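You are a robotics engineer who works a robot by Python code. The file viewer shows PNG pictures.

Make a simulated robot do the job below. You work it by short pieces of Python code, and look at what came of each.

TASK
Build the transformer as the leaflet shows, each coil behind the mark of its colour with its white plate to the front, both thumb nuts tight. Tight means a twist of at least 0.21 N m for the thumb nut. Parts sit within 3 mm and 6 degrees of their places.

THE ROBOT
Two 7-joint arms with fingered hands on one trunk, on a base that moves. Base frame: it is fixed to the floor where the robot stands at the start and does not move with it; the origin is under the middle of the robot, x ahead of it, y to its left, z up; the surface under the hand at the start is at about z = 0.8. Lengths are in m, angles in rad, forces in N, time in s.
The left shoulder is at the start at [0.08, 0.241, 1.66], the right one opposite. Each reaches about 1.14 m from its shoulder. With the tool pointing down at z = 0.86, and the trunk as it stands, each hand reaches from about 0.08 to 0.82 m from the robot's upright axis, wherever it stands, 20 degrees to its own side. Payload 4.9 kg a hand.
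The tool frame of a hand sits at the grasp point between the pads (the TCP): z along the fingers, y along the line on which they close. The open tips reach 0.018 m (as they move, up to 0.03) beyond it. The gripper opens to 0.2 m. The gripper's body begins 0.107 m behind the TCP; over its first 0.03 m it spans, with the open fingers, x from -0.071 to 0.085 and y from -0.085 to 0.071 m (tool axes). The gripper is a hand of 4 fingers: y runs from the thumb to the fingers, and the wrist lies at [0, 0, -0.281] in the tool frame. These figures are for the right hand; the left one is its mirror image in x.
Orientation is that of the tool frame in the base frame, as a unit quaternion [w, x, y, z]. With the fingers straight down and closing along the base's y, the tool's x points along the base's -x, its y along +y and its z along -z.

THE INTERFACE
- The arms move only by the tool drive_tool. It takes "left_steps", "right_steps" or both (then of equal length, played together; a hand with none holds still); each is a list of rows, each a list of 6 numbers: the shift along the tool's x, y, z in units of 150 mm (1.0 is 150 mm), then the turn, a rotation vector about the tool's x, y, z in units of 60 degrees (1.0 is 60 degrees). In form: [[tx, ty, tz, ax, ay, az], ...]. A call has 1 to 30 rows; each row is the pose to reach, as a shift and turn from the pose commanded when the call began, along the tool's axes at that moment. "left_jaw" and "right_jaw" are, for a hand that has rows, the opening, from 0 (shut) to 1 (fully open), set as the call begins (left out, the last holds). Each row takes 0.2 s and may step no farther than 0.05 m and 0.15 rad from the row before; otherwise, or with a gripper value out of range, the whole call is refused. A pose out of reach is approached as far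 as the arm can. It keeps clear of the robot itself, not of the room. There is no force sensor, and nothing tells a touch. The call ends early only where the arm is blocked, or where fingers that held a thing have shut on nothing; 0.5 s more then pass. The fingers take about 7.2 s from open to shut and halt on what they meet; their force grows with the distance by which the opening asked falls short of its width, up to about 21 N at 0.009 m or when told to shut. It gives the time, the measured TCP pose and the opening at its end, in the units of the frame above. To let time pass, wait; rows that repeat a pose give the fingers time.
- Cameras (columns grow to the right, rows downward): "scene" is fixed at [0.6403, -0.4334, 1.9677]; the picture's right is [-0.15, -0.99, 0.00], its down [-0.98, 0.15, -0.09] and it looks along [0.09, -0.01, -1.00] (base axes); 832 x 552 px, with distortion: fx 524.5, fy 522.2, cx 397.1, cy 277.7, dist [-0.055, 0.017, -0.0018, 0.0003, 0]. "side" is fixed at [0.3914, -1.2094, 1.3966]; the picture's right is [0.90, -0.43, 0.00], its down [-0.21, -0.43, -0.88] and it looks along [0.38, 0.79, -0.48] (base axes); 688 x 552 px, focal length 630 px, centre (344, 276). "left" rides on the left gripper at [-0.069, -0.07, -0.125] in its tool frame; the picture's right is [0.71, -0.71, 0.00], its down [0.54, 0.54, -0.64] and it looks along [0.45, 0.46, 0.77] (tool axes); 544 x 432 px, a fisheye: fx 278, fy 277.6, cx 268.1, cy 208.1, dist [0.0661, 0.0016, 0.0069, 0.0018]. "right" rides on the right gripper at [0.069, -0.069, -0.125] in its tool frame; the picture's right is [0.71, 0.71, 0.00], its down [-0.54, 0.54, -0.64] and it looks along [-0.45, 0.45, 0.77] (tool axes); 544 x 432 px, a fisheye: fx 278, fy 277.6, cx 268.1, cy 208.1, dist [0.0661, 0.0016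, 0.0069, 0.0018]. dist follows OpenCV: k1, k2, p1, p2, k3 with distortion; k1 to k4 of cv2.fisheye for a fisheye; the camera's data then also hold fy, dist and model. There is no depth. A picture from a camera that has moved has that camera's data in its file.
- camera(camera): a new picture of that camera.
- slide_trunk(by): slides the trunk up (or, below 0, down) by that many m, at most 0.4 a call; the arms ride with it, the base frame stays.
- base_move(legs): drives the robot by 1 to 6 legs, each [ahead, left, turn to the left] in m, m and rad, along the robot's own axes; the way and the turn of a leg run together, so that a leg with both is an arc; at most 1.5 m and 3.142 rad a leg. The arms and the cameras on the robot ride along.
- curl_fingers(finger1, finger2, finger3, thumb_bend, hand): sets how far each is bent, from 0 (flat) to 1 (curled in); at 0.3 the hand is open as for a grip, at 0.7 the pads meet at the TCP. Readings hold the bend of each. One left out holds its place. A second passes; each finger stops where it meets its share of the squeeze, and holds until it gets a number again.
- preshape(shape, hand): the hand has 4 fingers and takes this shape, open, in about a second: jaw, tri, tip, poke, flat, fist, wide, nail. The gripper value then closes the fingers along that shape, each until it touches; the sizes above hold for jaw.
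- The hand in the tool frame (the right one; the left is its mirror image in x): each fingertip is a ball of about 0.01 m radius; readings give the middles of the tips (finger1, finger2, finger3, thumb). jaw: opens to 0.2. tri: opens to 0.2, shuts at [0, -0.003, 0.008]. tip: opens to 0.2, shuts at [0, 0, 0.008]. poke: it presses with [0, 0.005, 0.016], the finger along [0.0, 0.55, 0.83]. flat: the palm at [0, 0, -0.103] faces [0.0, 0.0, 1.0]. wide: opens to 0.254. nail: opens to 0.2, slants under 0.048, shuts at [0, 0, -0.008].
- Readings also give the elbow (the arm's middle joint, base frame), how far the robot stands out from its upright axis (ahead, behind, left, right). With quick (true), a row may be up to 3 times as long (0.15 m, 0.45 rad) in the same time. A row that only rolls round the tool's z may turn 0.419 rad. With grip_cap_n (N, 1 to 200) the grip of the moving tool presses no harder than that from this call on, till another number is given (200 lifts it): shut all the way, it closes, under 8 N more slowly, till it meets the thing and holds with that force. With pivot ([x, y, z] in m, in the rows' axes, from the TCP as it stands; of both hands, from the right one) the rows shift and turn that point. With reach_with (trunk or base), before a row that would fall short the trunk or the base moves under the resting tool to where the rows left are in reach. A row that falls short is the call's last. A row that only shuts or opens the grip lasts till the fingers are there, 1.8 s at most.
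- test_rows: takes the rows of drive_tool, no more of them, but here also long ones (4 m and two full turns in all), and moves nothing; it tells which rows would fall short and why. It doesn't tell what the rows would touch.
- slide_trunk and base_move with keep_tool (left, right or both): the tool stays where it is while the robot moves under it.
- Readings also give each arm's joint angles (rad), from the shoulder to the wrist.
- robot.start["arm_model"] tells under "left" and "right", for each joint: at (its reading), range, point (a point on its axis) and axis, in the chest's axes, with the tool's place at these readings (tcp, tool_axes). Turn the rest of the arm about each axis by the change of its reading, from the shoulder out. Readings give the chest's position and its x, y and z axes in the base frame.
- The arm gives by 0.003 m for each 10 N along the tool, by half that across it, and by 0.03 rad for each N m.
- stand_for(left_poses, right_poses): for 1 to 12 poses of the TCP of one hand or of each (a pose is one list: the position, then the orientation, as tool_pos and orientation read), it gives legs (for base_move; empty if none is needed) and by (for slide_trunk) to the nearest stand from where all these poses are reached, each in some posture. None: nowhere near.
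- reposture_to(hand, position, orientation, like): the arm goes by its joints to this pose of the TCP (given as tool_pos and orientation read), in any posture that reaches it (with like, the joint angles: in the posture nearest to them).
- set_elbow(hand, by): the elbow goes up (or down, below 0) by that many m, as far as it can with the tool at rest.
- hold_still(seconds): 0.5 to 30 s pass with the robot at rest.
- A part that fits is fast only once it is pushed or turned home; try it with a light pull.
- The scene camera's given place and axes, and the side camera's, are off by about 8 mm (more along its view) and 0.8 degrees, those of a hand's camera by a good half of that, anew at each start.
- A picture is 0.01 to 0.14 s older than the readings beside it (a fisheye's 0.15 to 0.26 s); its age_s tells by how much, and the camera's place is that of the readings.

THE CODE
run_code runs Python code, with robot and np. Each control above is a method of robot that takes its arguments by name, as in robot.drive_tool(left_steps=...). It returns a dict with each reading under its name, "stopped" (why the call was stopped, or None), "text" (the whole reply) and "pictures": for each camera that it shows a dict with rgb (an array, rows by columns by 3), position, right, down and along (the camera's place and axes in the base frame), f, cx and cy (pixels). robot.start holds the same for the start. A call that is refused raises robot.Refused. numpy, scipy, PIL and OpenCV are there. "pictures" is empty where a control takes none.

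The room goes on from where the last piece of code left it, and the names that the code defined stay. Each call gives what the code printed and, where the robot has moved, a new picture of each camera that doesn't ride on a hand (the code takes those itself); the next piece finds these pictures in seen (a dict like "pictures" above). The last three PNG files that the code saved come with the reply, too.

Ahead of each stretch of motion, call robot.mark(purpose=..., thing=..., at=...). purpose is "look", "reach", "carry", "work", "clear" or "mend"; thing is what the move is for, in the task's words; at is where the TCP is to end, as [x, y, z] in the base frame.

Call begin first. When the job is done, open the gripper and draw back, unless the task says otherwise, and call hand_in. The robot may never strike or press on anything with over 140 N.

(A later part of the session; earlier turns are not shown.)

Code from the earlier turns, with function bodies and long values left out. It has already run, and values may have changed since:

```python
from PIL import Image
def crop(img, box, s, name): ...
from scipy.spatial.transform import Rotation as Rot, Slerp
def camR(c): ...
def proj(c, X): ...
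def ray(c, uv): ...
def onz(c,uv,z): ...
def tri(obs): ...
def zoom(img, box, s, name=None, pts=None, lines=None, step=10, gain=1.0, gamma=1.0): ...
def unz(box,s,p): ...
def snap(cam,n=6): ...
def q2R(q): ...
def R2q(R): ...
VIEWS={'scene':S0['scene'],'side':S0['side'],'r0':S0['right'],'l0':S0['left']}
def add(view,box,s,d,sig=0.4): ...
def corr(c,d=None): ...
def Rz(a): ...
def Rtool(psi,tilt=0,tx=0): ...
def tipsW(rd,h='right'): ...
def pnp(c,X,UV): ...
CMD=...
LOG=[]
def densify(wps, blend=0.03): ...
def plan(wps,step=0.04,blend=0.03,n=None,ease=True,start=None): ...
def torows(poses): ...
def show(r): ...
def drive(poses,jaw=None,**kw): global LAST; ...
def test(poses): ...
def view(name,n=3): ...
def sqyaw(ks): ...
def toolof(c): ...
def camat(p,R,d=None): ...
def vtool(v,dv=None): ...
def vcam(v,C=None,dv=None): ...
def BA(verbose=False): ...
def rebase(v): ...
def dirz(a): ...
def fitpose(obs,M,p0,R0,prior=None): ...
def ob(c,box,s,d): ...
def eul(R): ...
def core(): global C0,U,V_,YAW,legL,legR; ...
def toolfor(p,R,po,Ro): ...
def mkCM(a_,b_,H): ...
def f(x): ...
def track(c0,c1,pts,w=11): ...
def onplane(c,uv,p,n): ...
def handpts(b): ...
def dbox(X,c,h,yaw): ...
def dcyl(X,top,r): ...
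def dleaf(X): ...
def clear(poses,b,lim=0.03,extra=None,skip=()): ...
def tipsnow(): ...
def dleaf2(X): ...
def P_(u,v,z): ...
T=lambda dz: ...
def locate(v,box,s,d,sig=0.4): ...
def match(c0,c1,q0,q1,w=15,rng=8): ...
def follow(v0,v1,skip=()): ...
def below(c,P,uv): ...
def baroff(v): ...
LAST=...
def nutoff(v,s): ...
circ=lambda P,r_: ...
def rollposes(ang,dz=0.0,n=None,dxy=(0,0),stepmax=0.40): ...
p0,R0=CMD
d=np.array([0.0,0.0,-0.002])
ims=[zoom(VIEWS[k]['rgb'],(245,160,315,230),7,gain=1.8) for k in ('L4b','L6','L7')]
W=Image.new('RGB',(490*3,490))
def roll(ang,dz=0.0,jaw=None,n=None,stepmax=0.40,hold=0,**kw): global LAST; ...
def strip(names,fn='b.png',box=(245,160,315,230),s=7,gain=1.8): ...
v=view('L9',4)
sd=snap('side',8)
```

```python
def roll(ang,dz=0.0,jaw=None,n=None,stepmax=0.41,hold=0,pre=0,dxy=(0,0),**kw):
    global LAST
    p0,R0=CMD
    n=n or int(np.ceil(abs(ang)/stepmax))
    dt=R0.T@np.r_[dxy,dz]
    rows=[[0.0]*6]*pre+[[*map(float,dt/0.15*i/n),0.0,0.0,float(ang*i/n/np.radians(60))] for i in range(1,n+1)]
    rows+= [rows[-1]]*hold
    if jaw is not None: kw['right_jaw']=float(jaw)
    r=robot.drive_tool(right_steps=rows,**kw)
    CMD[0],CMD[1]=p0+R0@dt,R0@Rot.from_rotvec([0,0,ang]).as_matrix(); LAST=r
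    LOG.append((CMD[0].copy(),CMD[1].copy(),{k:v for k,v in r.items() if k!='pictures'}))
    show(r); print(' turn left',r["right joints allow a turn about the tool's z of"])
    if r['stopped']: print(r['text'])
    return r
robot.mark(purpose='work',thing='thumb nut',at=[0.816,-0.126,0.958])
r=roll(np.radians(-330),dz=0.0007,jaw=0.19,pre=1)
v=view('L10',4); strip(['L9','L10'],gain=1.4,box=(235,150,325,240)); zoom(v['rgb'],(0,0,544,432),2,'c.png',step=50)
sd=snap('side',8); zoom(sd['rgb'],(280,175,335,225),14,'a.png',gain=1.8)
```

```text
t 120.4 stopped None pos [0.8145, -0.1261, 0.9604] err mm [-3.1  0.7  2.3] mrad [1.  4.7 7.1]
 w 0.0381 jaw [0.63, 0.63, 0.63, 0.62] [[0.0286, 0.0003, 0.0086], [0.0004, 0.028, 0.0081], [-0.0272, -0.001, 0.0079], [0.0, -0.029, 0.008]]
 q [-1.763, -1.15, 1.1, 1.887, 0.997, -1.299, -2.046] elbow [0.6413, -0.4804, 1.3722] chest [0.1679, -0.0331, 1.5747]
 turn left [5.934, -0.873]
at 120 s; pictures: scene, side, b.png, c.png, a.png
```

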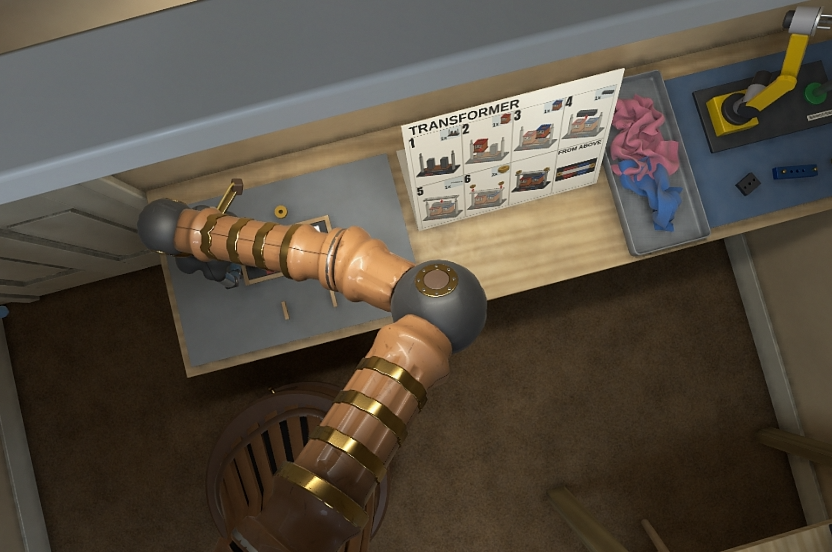

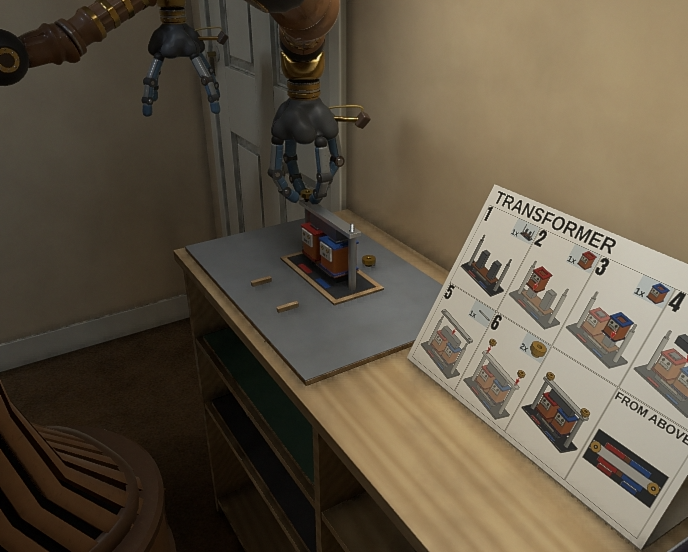

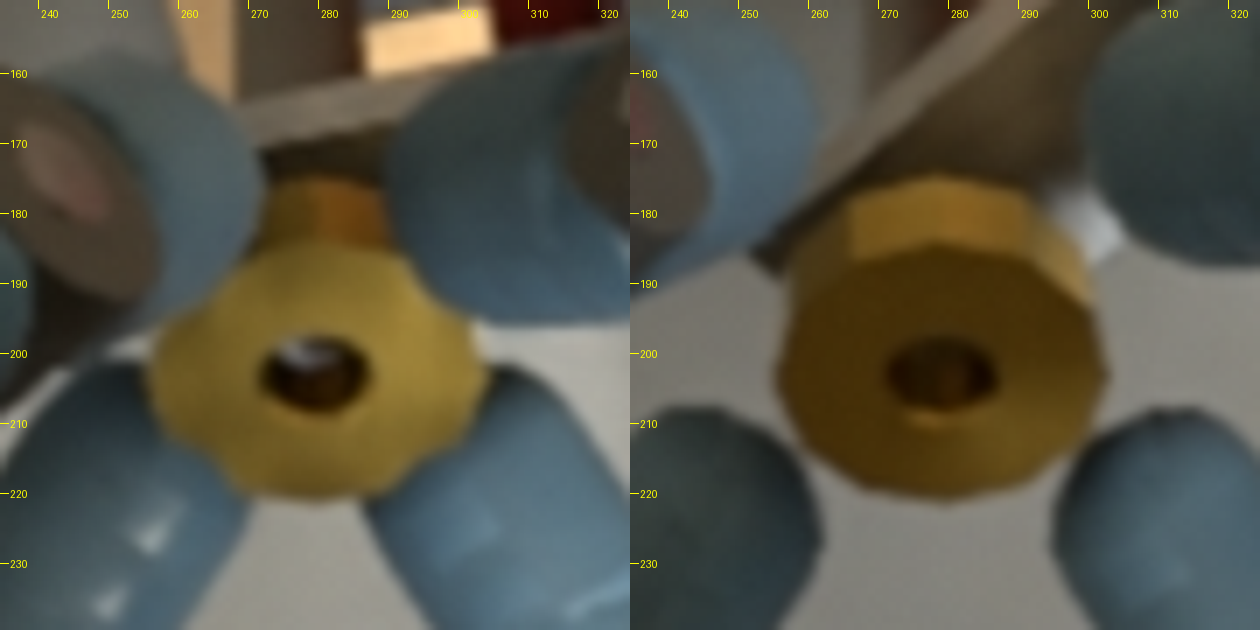

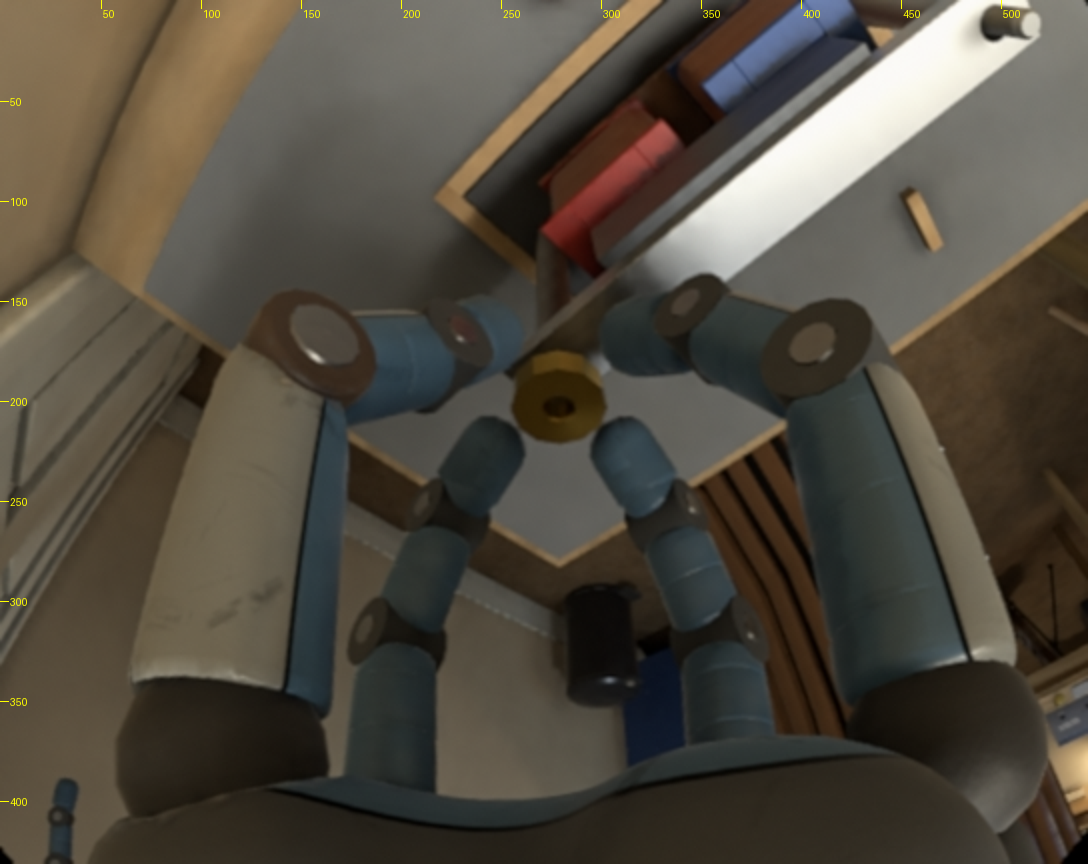

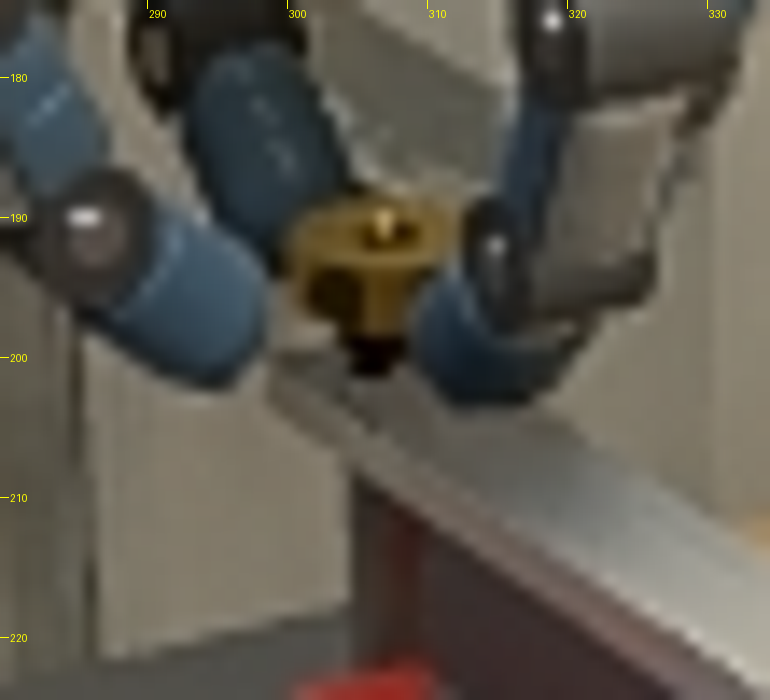

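```python
robot.mark(purpose='work',thing='thumb nut',at=[0.816,-0.126,0.9575])
r=roll(np.radians(150),dz=-0.0005,jaw=0.0,pre=1,grip_cap_n=200)
v=view('L11',4); strip(['L9','L11'],gain=1.4,box=(235,150,325,240)); zoom(v['rgb'],(0,0,544,432),2,'c.png',step=50)
sd=snap('side',8); zoom(sd['rgb'],(280,175,375,245),10,'a.png',gain=1.8)
```

```text
t 123.3 stopped None pos [0.8168, -0.1254, 0.9588] err mm [-0.8  1.4  1.2] mrad [8.3 9.3 0.4]
 w 0.0233 jaw [0.66, 0.66, 0.66, 0.65] [[0.0205, -0.0003, 0.0068], [0.0006, 0.0196, 0.0073], [-0.0194, 0.0008, 0.0069], [0.0, -0.0208, 0.0082]]
 q [-1.529, -0.541, 1.471, 1.878, 0.555, -1.78, 0.091] elbow [0.4905, -0.3821, 1.1868] chest [0.1646, -0.0341, 1.5749]
 turn left [3.316, -3.491]
at 123 s; pictures: scene, side, b.png, c.png, a.png
```

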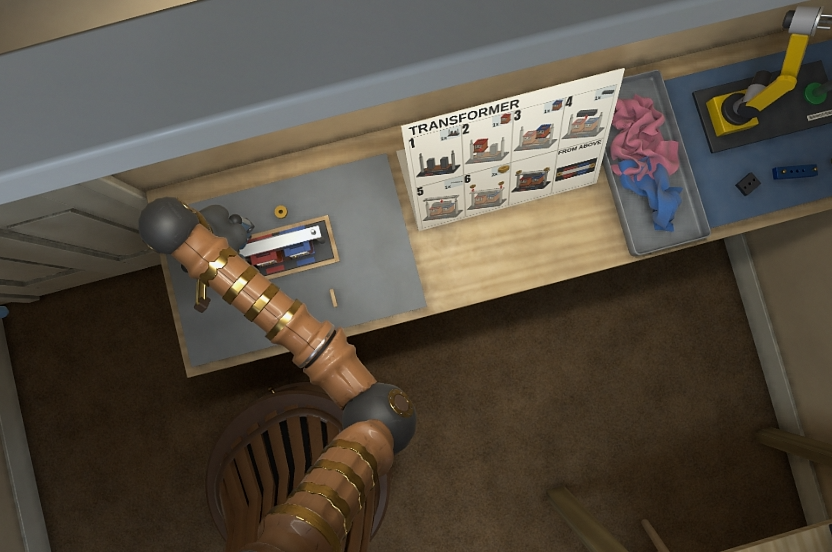

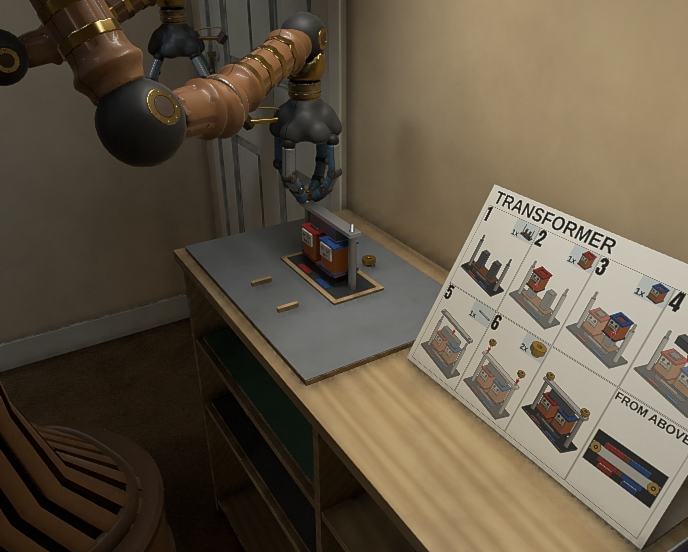

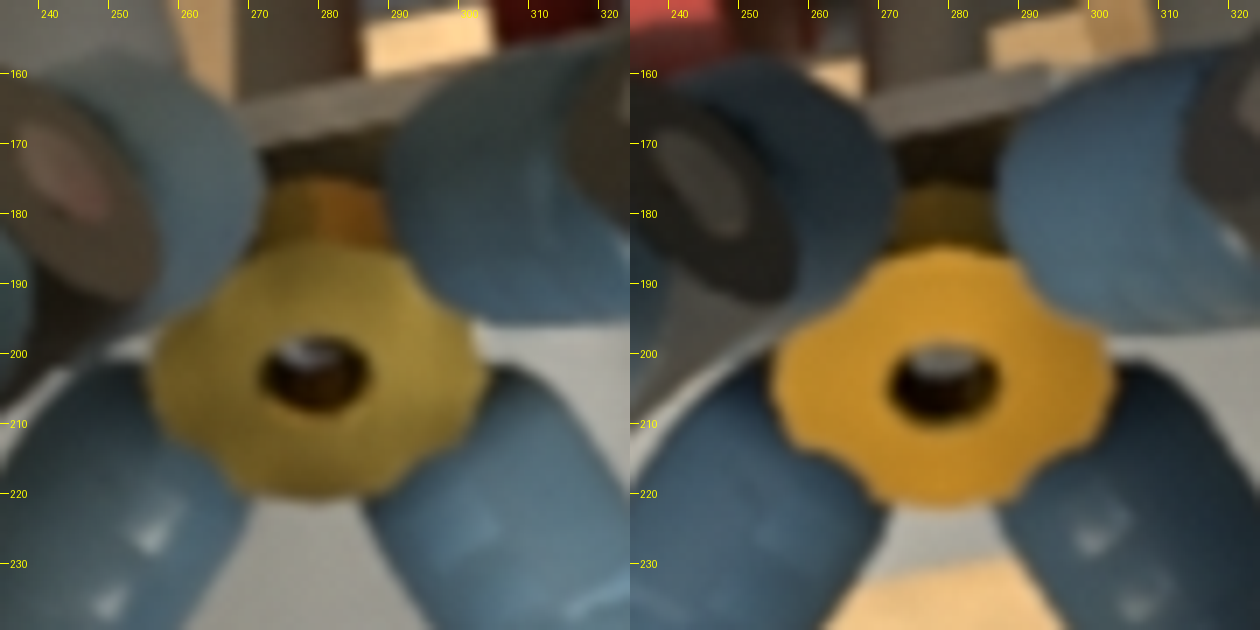

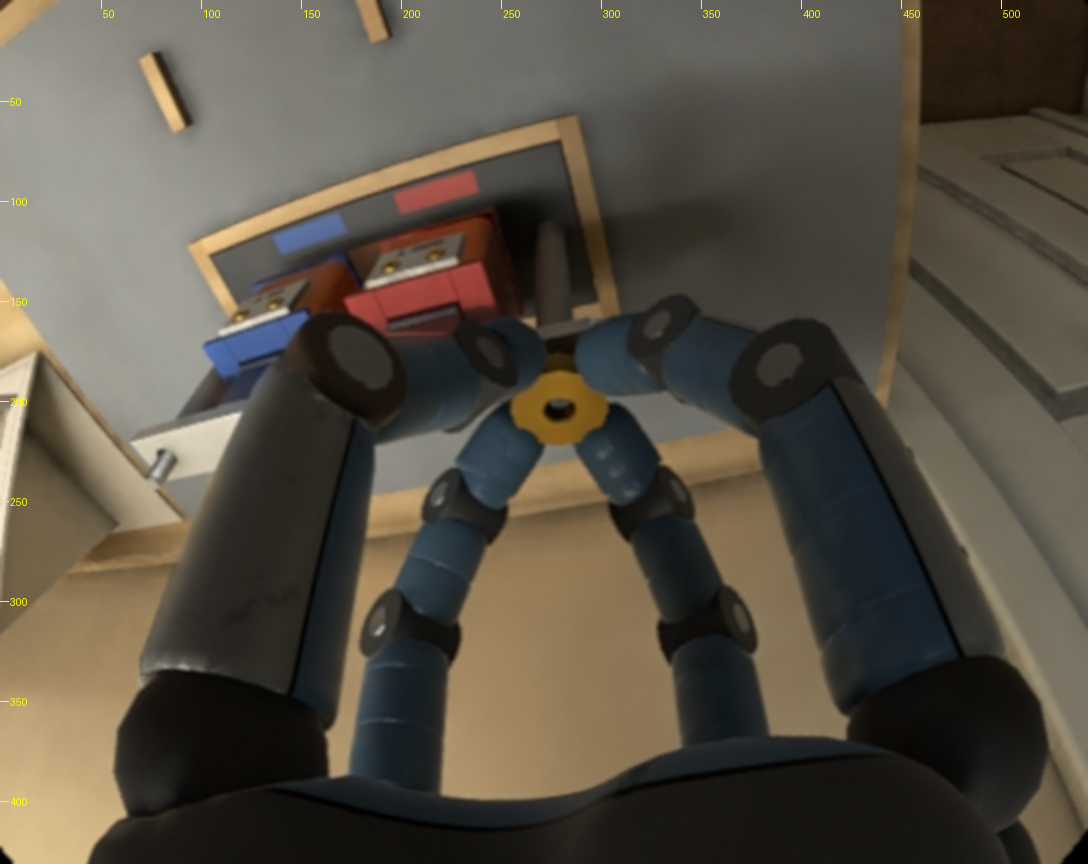

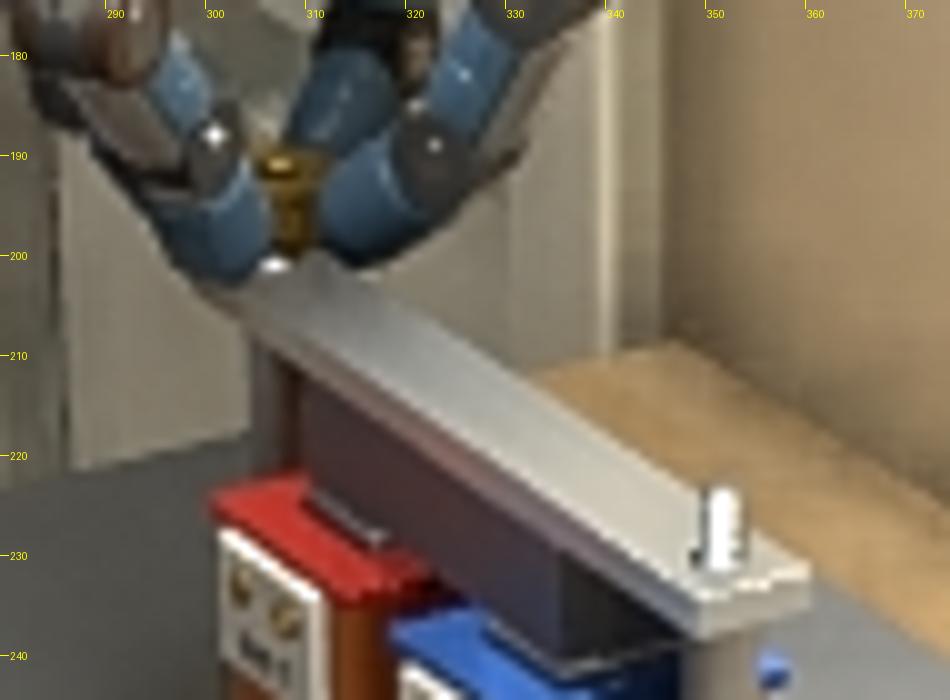

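```python
robot.mark(purpose='work',thing='thumb nut',at=[0.816,-0.126,0.957])
r=roll(np.radians(165),dz=-0.0004)
v=view('L12',4); strip(['L11','L12'],gain=1.4,box=(235,150,325,240)); zoom(v['rgb'],(0,0,544,432),2,'c.png',step=50)
sd=snap('side',8); zoom(sd['rgb'],(280,175,375,245),10,'a.png',gain=1.8)
```

```text
t 125.7 stopped None pos [0.8171, -0.1259, 0.9585] err mm [-0.5  0.9  1.3] mrad [7.  8.  1.4]
 w 0.0234 jaw [0.66, 0.66, 0.66, 0.65] [[0.0205, -0.0003, 0.0068], [0.0006, 0.0196, 0.0073], [-0.0194, 0.0008, 0.0069], [0.0, -0.0208, 0.0082]]
 q [-1.765, -0.126, 2.044, 1.876, 0.122, -1.93, 2.524] elbow [0.4273, -0.2359, 1.1339] chest [0.1647, -0.034, 1.5753]
 turn left [0.349, -6.283]
at 126 s; pictures: scene, side, b.png, c.png, a.png
```

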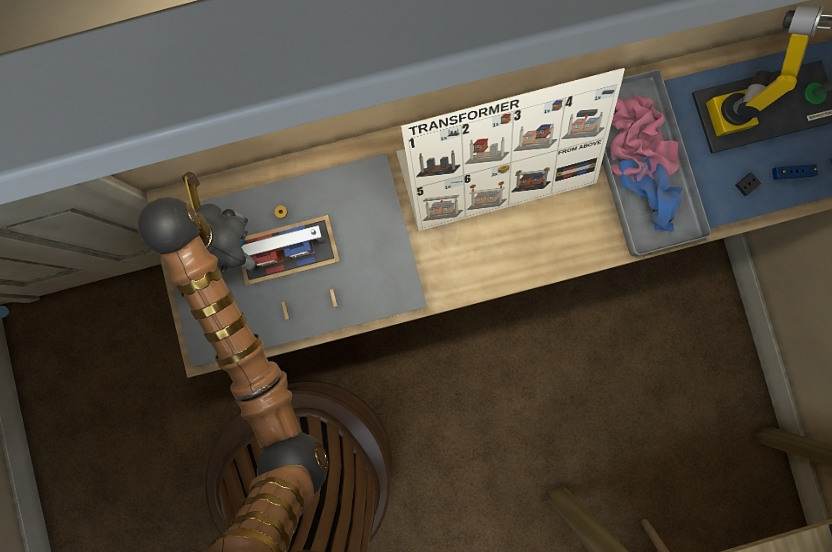

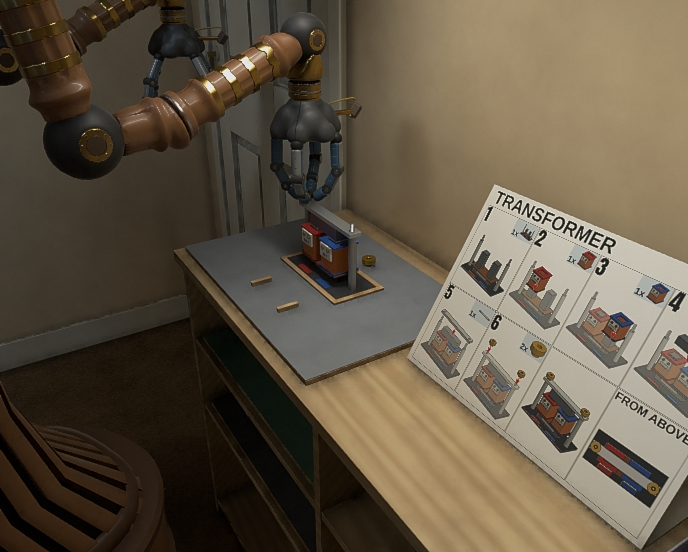

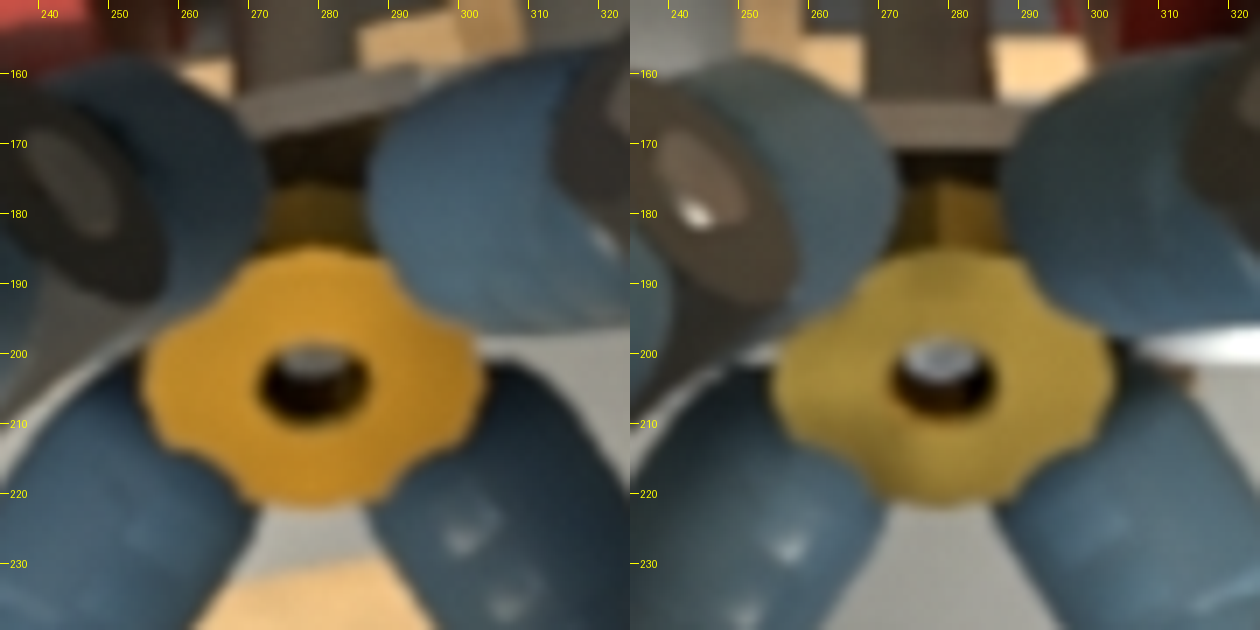

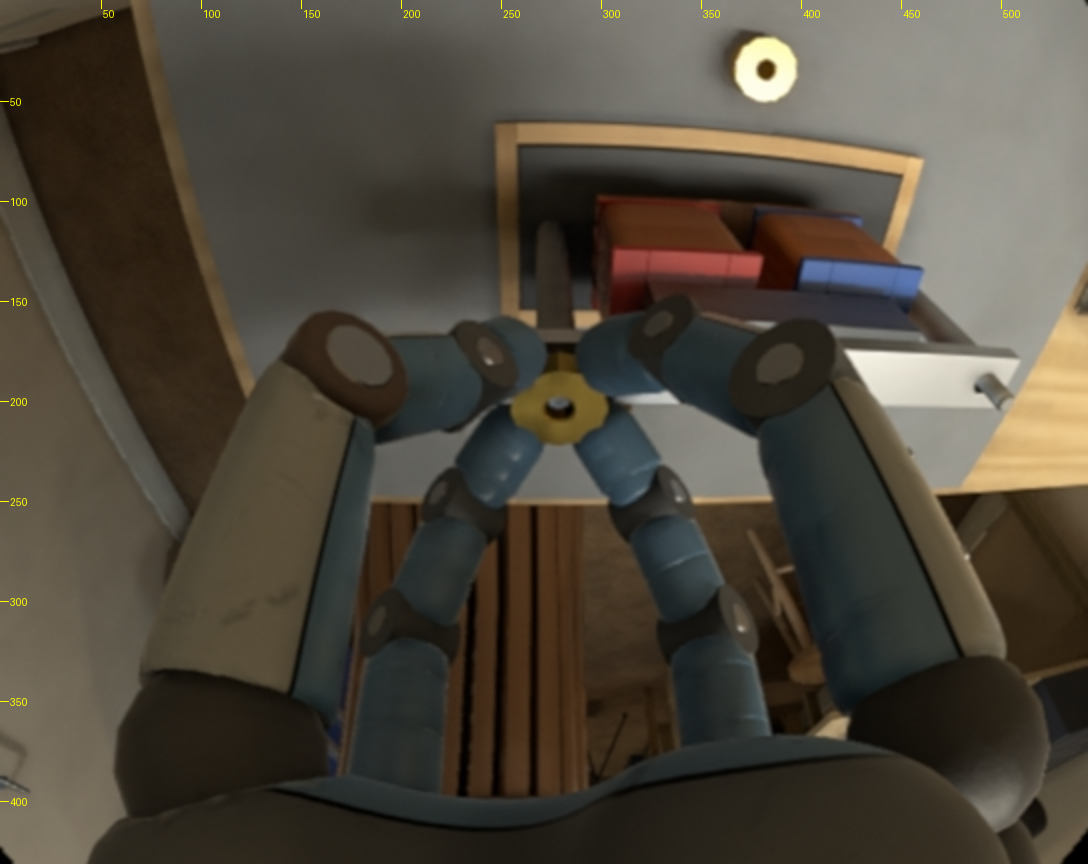

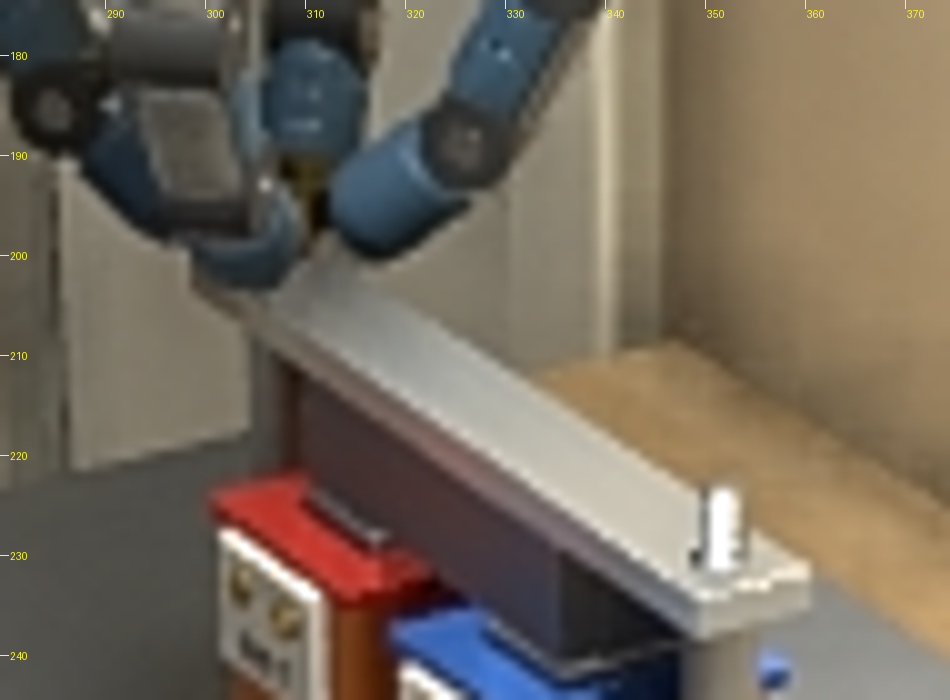

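```python
robot.mark(purpose='work',thing='thumb nut',at=[0.816,-0.126,0.957])
r=roll(np.radians(-300),dz=0.0005,jaw=0.18,pre=1)
v=view('L13',4); sd13=snap('side',8); zoom(sd13['rgb'],(280,175,335,225),14,'a.png',gain=1.8)
r=roll(np.radians(135),dz=-0.0003,jaw=0.0,pre=1)
v=view('L14',4); strip(['L12','L13','L14'],gain=1.4,box=(240,155,320,235),s=6); zoom(v['rgb'],(0,0,544,432),2,'c.png',step=50)
```

```text
t 130.5 stopped None pos [0.8165, -0.1277, 0.9584] err mm [-1.1 -0.9  0.7] mrad [-1.4 10.9 -1.6]
 w 0.0355 jaw [0.63, 0.63, 0.63, 0.63] [[0.0276, -0.0006, 0.0083], [-0.0006, 0.0278, 0.0075], [-0.0273, 0.0001, 0.0085], [0.0, -0.0273, 0.0077]]
 q [-1.759, -1.136, 1.11, 1.876, 1.0, -1.312, -1.796] elbow [0.6372, -0.4794, 1.3701] chest [0.1648, -0.0346, 1.575]
 turn left [5.585, -1.222]
t 133.1 stopped None pos [0.8144, -0.1261, 0.9579] err mm [-3.2  0.7  0.5] mrad [6.5 5.7 0.4]
 w 0.0196 jaw [0.66, 0.66, 0.66, 0.66] [[0.0205, -0.0004, 0.0074], [0.0, 0.0207, 0.0078], [-0.0196, 0.0006, 0.0077], [-0.0006, -0.0191, 0.009]]
 q [-1.539, -0.595, 1.433, 1.878, 0.6, -1.744, 0.141] elbow [0.5005, -0.3984, 1.2036] chest [0.1647, -0.0329, 1.5755]
 turn left [3.316, -3.491]
at 133 s; pictures: scene, side, a.png, b.png, c.png
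```

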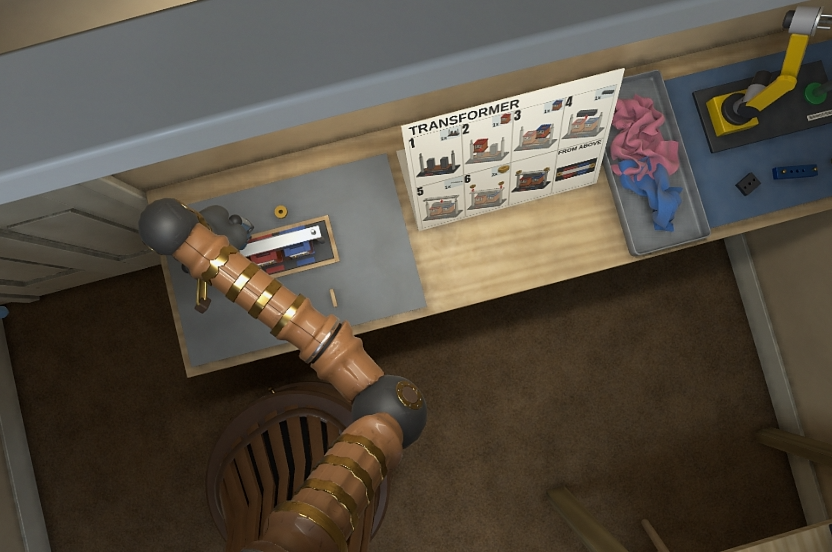

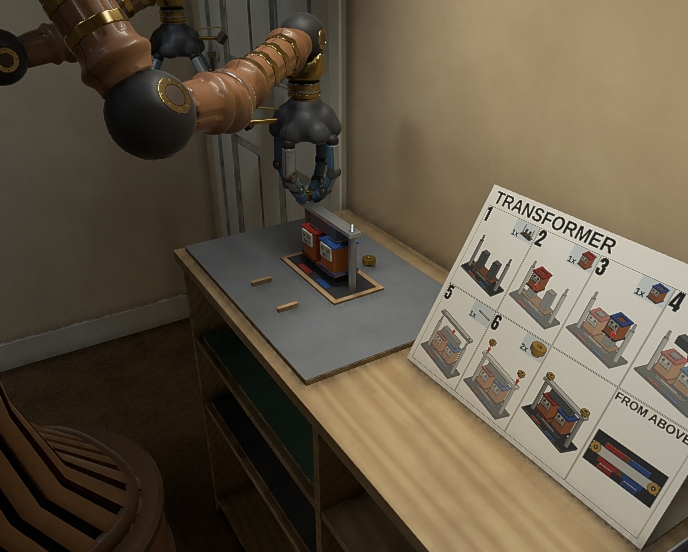

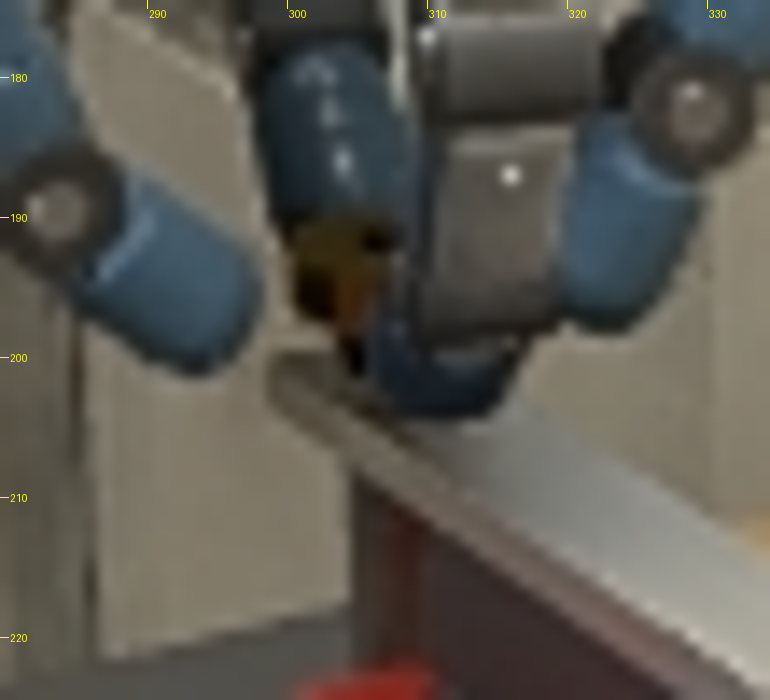

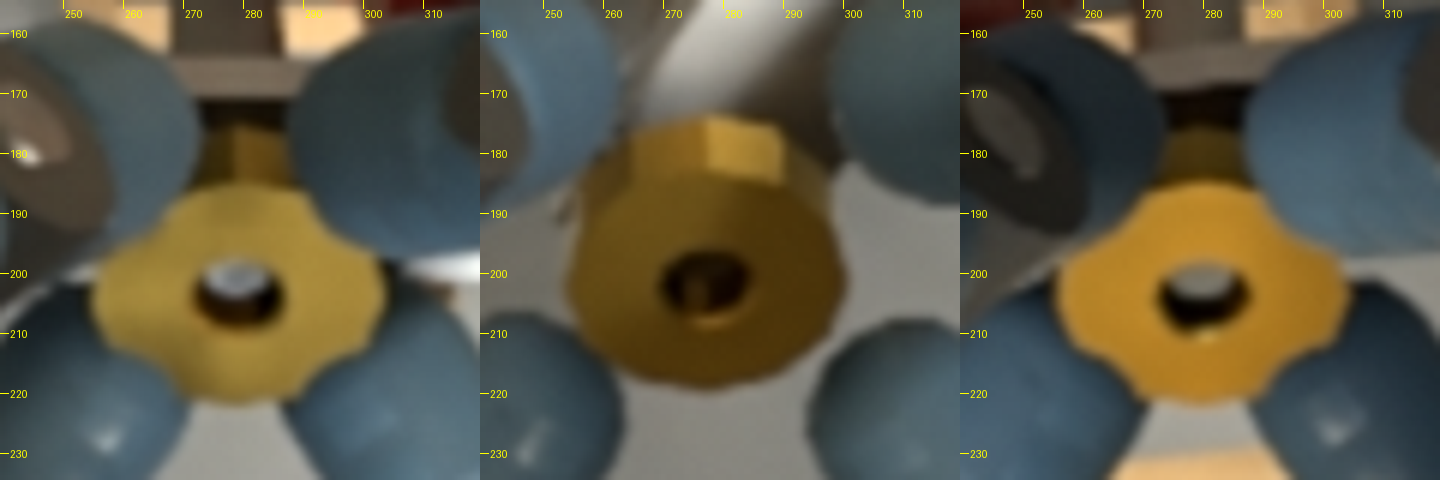

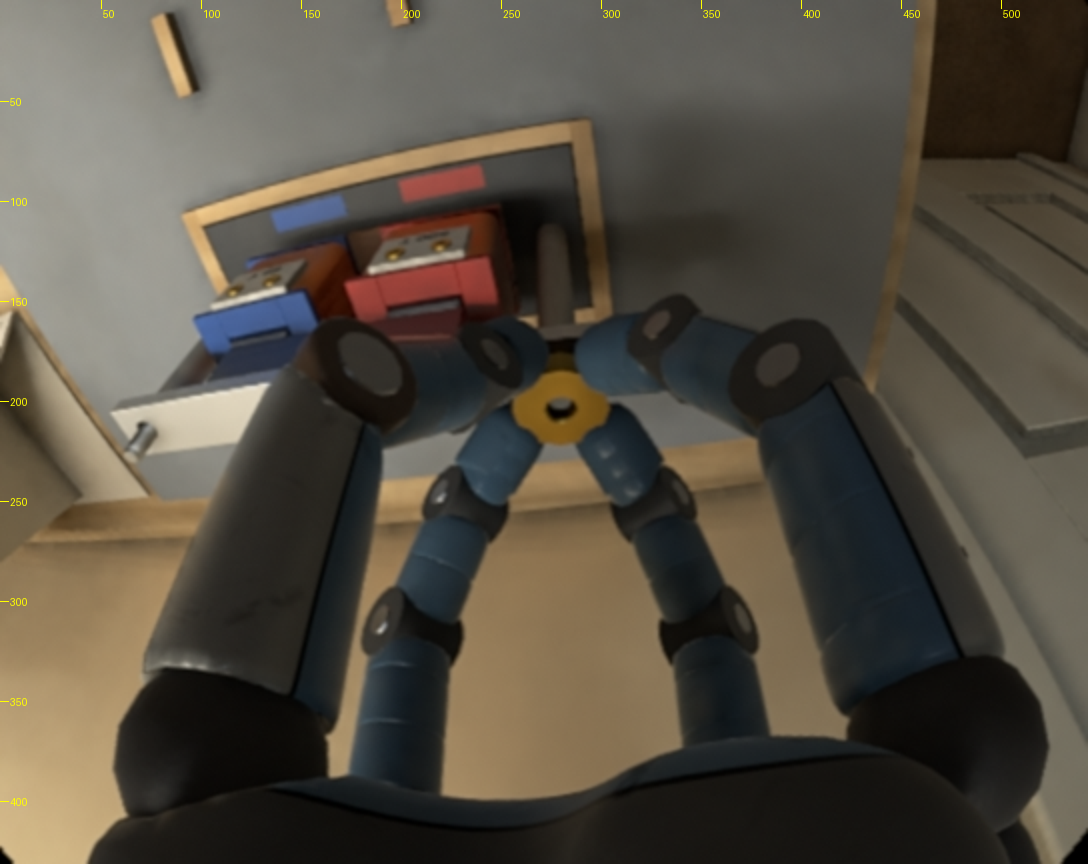

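```python
print([ (k,VIEWS[k].get('age_s'),VIEWS[k]['read'].get('clock')) for k in ('L9','L11','L12','L13','L14')])
v=view('L14b',4); print(v.get('age_s'),v['read']['clock']); strip(['L11','L14','L14b'],gain=1.4,box=(240,155,320,235),s=6); zoom(v['rgb'],(0,0,544,432),2,'c.png',step=50)
```

```text
[('L9', 0.171, None), ('L11', 0.156, None), ('L12', 0.169, None), ('L13', 0.162, None), ('L14', 0.173, None)]
Traceback (most recent call last):
  File "code86", line 3, in <module>
    v=view('L14b',4); print(v.get('age_s'),v['read']['clock']); strip(['L11','L14','L14b'],gain=1.4,box=(240,155,320,235),s=6); zoom(v['rgb'],(0,0,544,432),2,'c.png',step=50)
                                           ~~~~~~~~~^^^^^^^^^
KeyError: 'clock'
at 133 s; pictures: none, as the robot has not moved
```

```python
v=VIEWS['L14b']; print(v.get('age_s'),v['read']); strip(['L11','L14','L14b'],gain=1.4,box=(240,155,320,235),s=6); zoom(v['rgb'],(0,0,544,432),2,'c.png',step=50)
```

```text
0.173 {'stopped': None, 'taken': ''}
at 133 s; pictures: b.png, c.png
```

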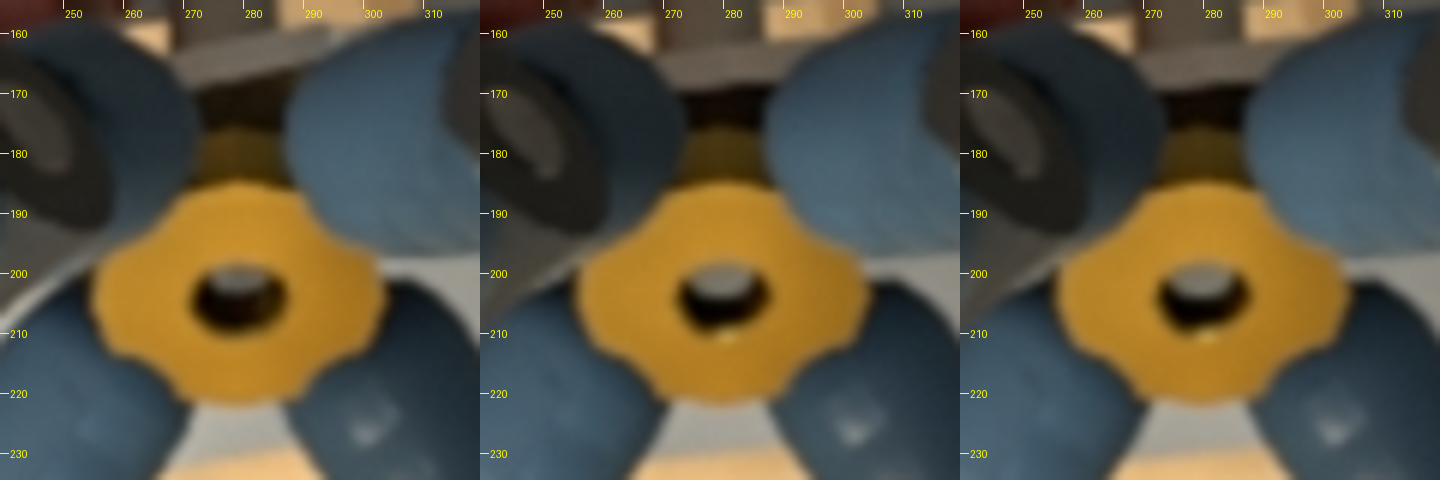

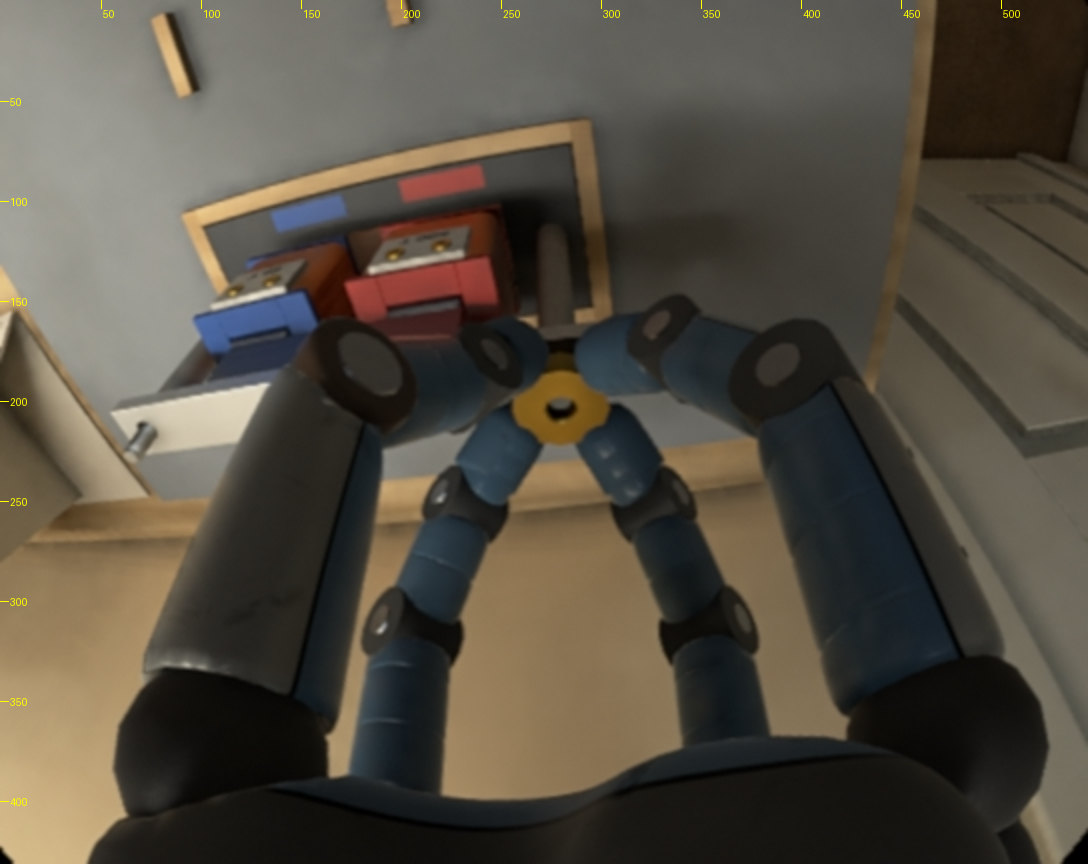

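```python
def roll(ang,dz=0.0,jaw=None,stepmax=0.41,hold=0,pre=0,dxy=(0,0),tail=(0.5,0.15),**kw):
    global LAST
    p0,R0=CMD
    n=max(1,int(np.ceil(abs(ang)/stepmax-sum(tail))))
    w=np.r_[np.ones(n),tail]; ts=np.cumsum(w)/w.sum()
    dt=R0.T@np.r_[dxy,dz]
    rows=[[0.0]*6]*pre+[[*map(float,dt/0.15*t),0.0,0.0,float(ang*t/np.radians(60))] for t in ts]
    rows+= [rows[-1]]*hold
    if jaw is not None: kw['right_jaw']=float(jaw)
    r=robot.drive_tool(right_steps=rows,**kw)
    CMD[0],CMD[1]=p0+R0@dt,R0@Rot.from_rotvec([0,0,ang]).as_matrix(); LAST=r
    LOG.append((CMD[0].copy(),CMD[1].copy(),{k:v for k,v in r.items() if k!='pictures'}))
    show(r); print(' turn left',r["right joints allow a turn about the tool's z of"])
    if r['stopped']: print(r['text'])
    return r
robot.mark(purpose='work',thing='thumb nut',at=[0.816,-0.126,0.957])
r=roll(np.radians(165),dz=-0.0003)
v=view('L15',4); strip(['L12','L14','L15'],gain=1.4,box=(240,155,320,235),s=6); zoom(v['rgb'],(0,0,544,432),2,'c.png',step=50)
sd=snap('side',8); zoom(sd['rgb'],(280,175,375,245),10,'a.png',gain=1.8)
```

```text
t 135.1 stopped None pos [0.8177, -0.1258, 0.9568] err mm [ 0.1  1.  -0.3] mrad [ 3.8  4.8 -0.5]
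 w 0.0196 jaw [0.66, 0.66, 0.66, 0.66] [[0.0205, -0.0004, 0.0074], [0.0, 0.0207, 0.0078], [-0.0196, 0.0006, 0.0077], [-0.0006, -0.0191, 0.009]]
 q [-1.677, -0.154, 1.932, 1.878, 0.154, -1.925, 2.562] elbow [0.4285, -0.2488, 1.1351] chest [0.1654, -0.0318, 1.5732]
 turn left [0.349, -6.283]
at 135 s; pictures: scene, side, b.png, c.png, a.png
```

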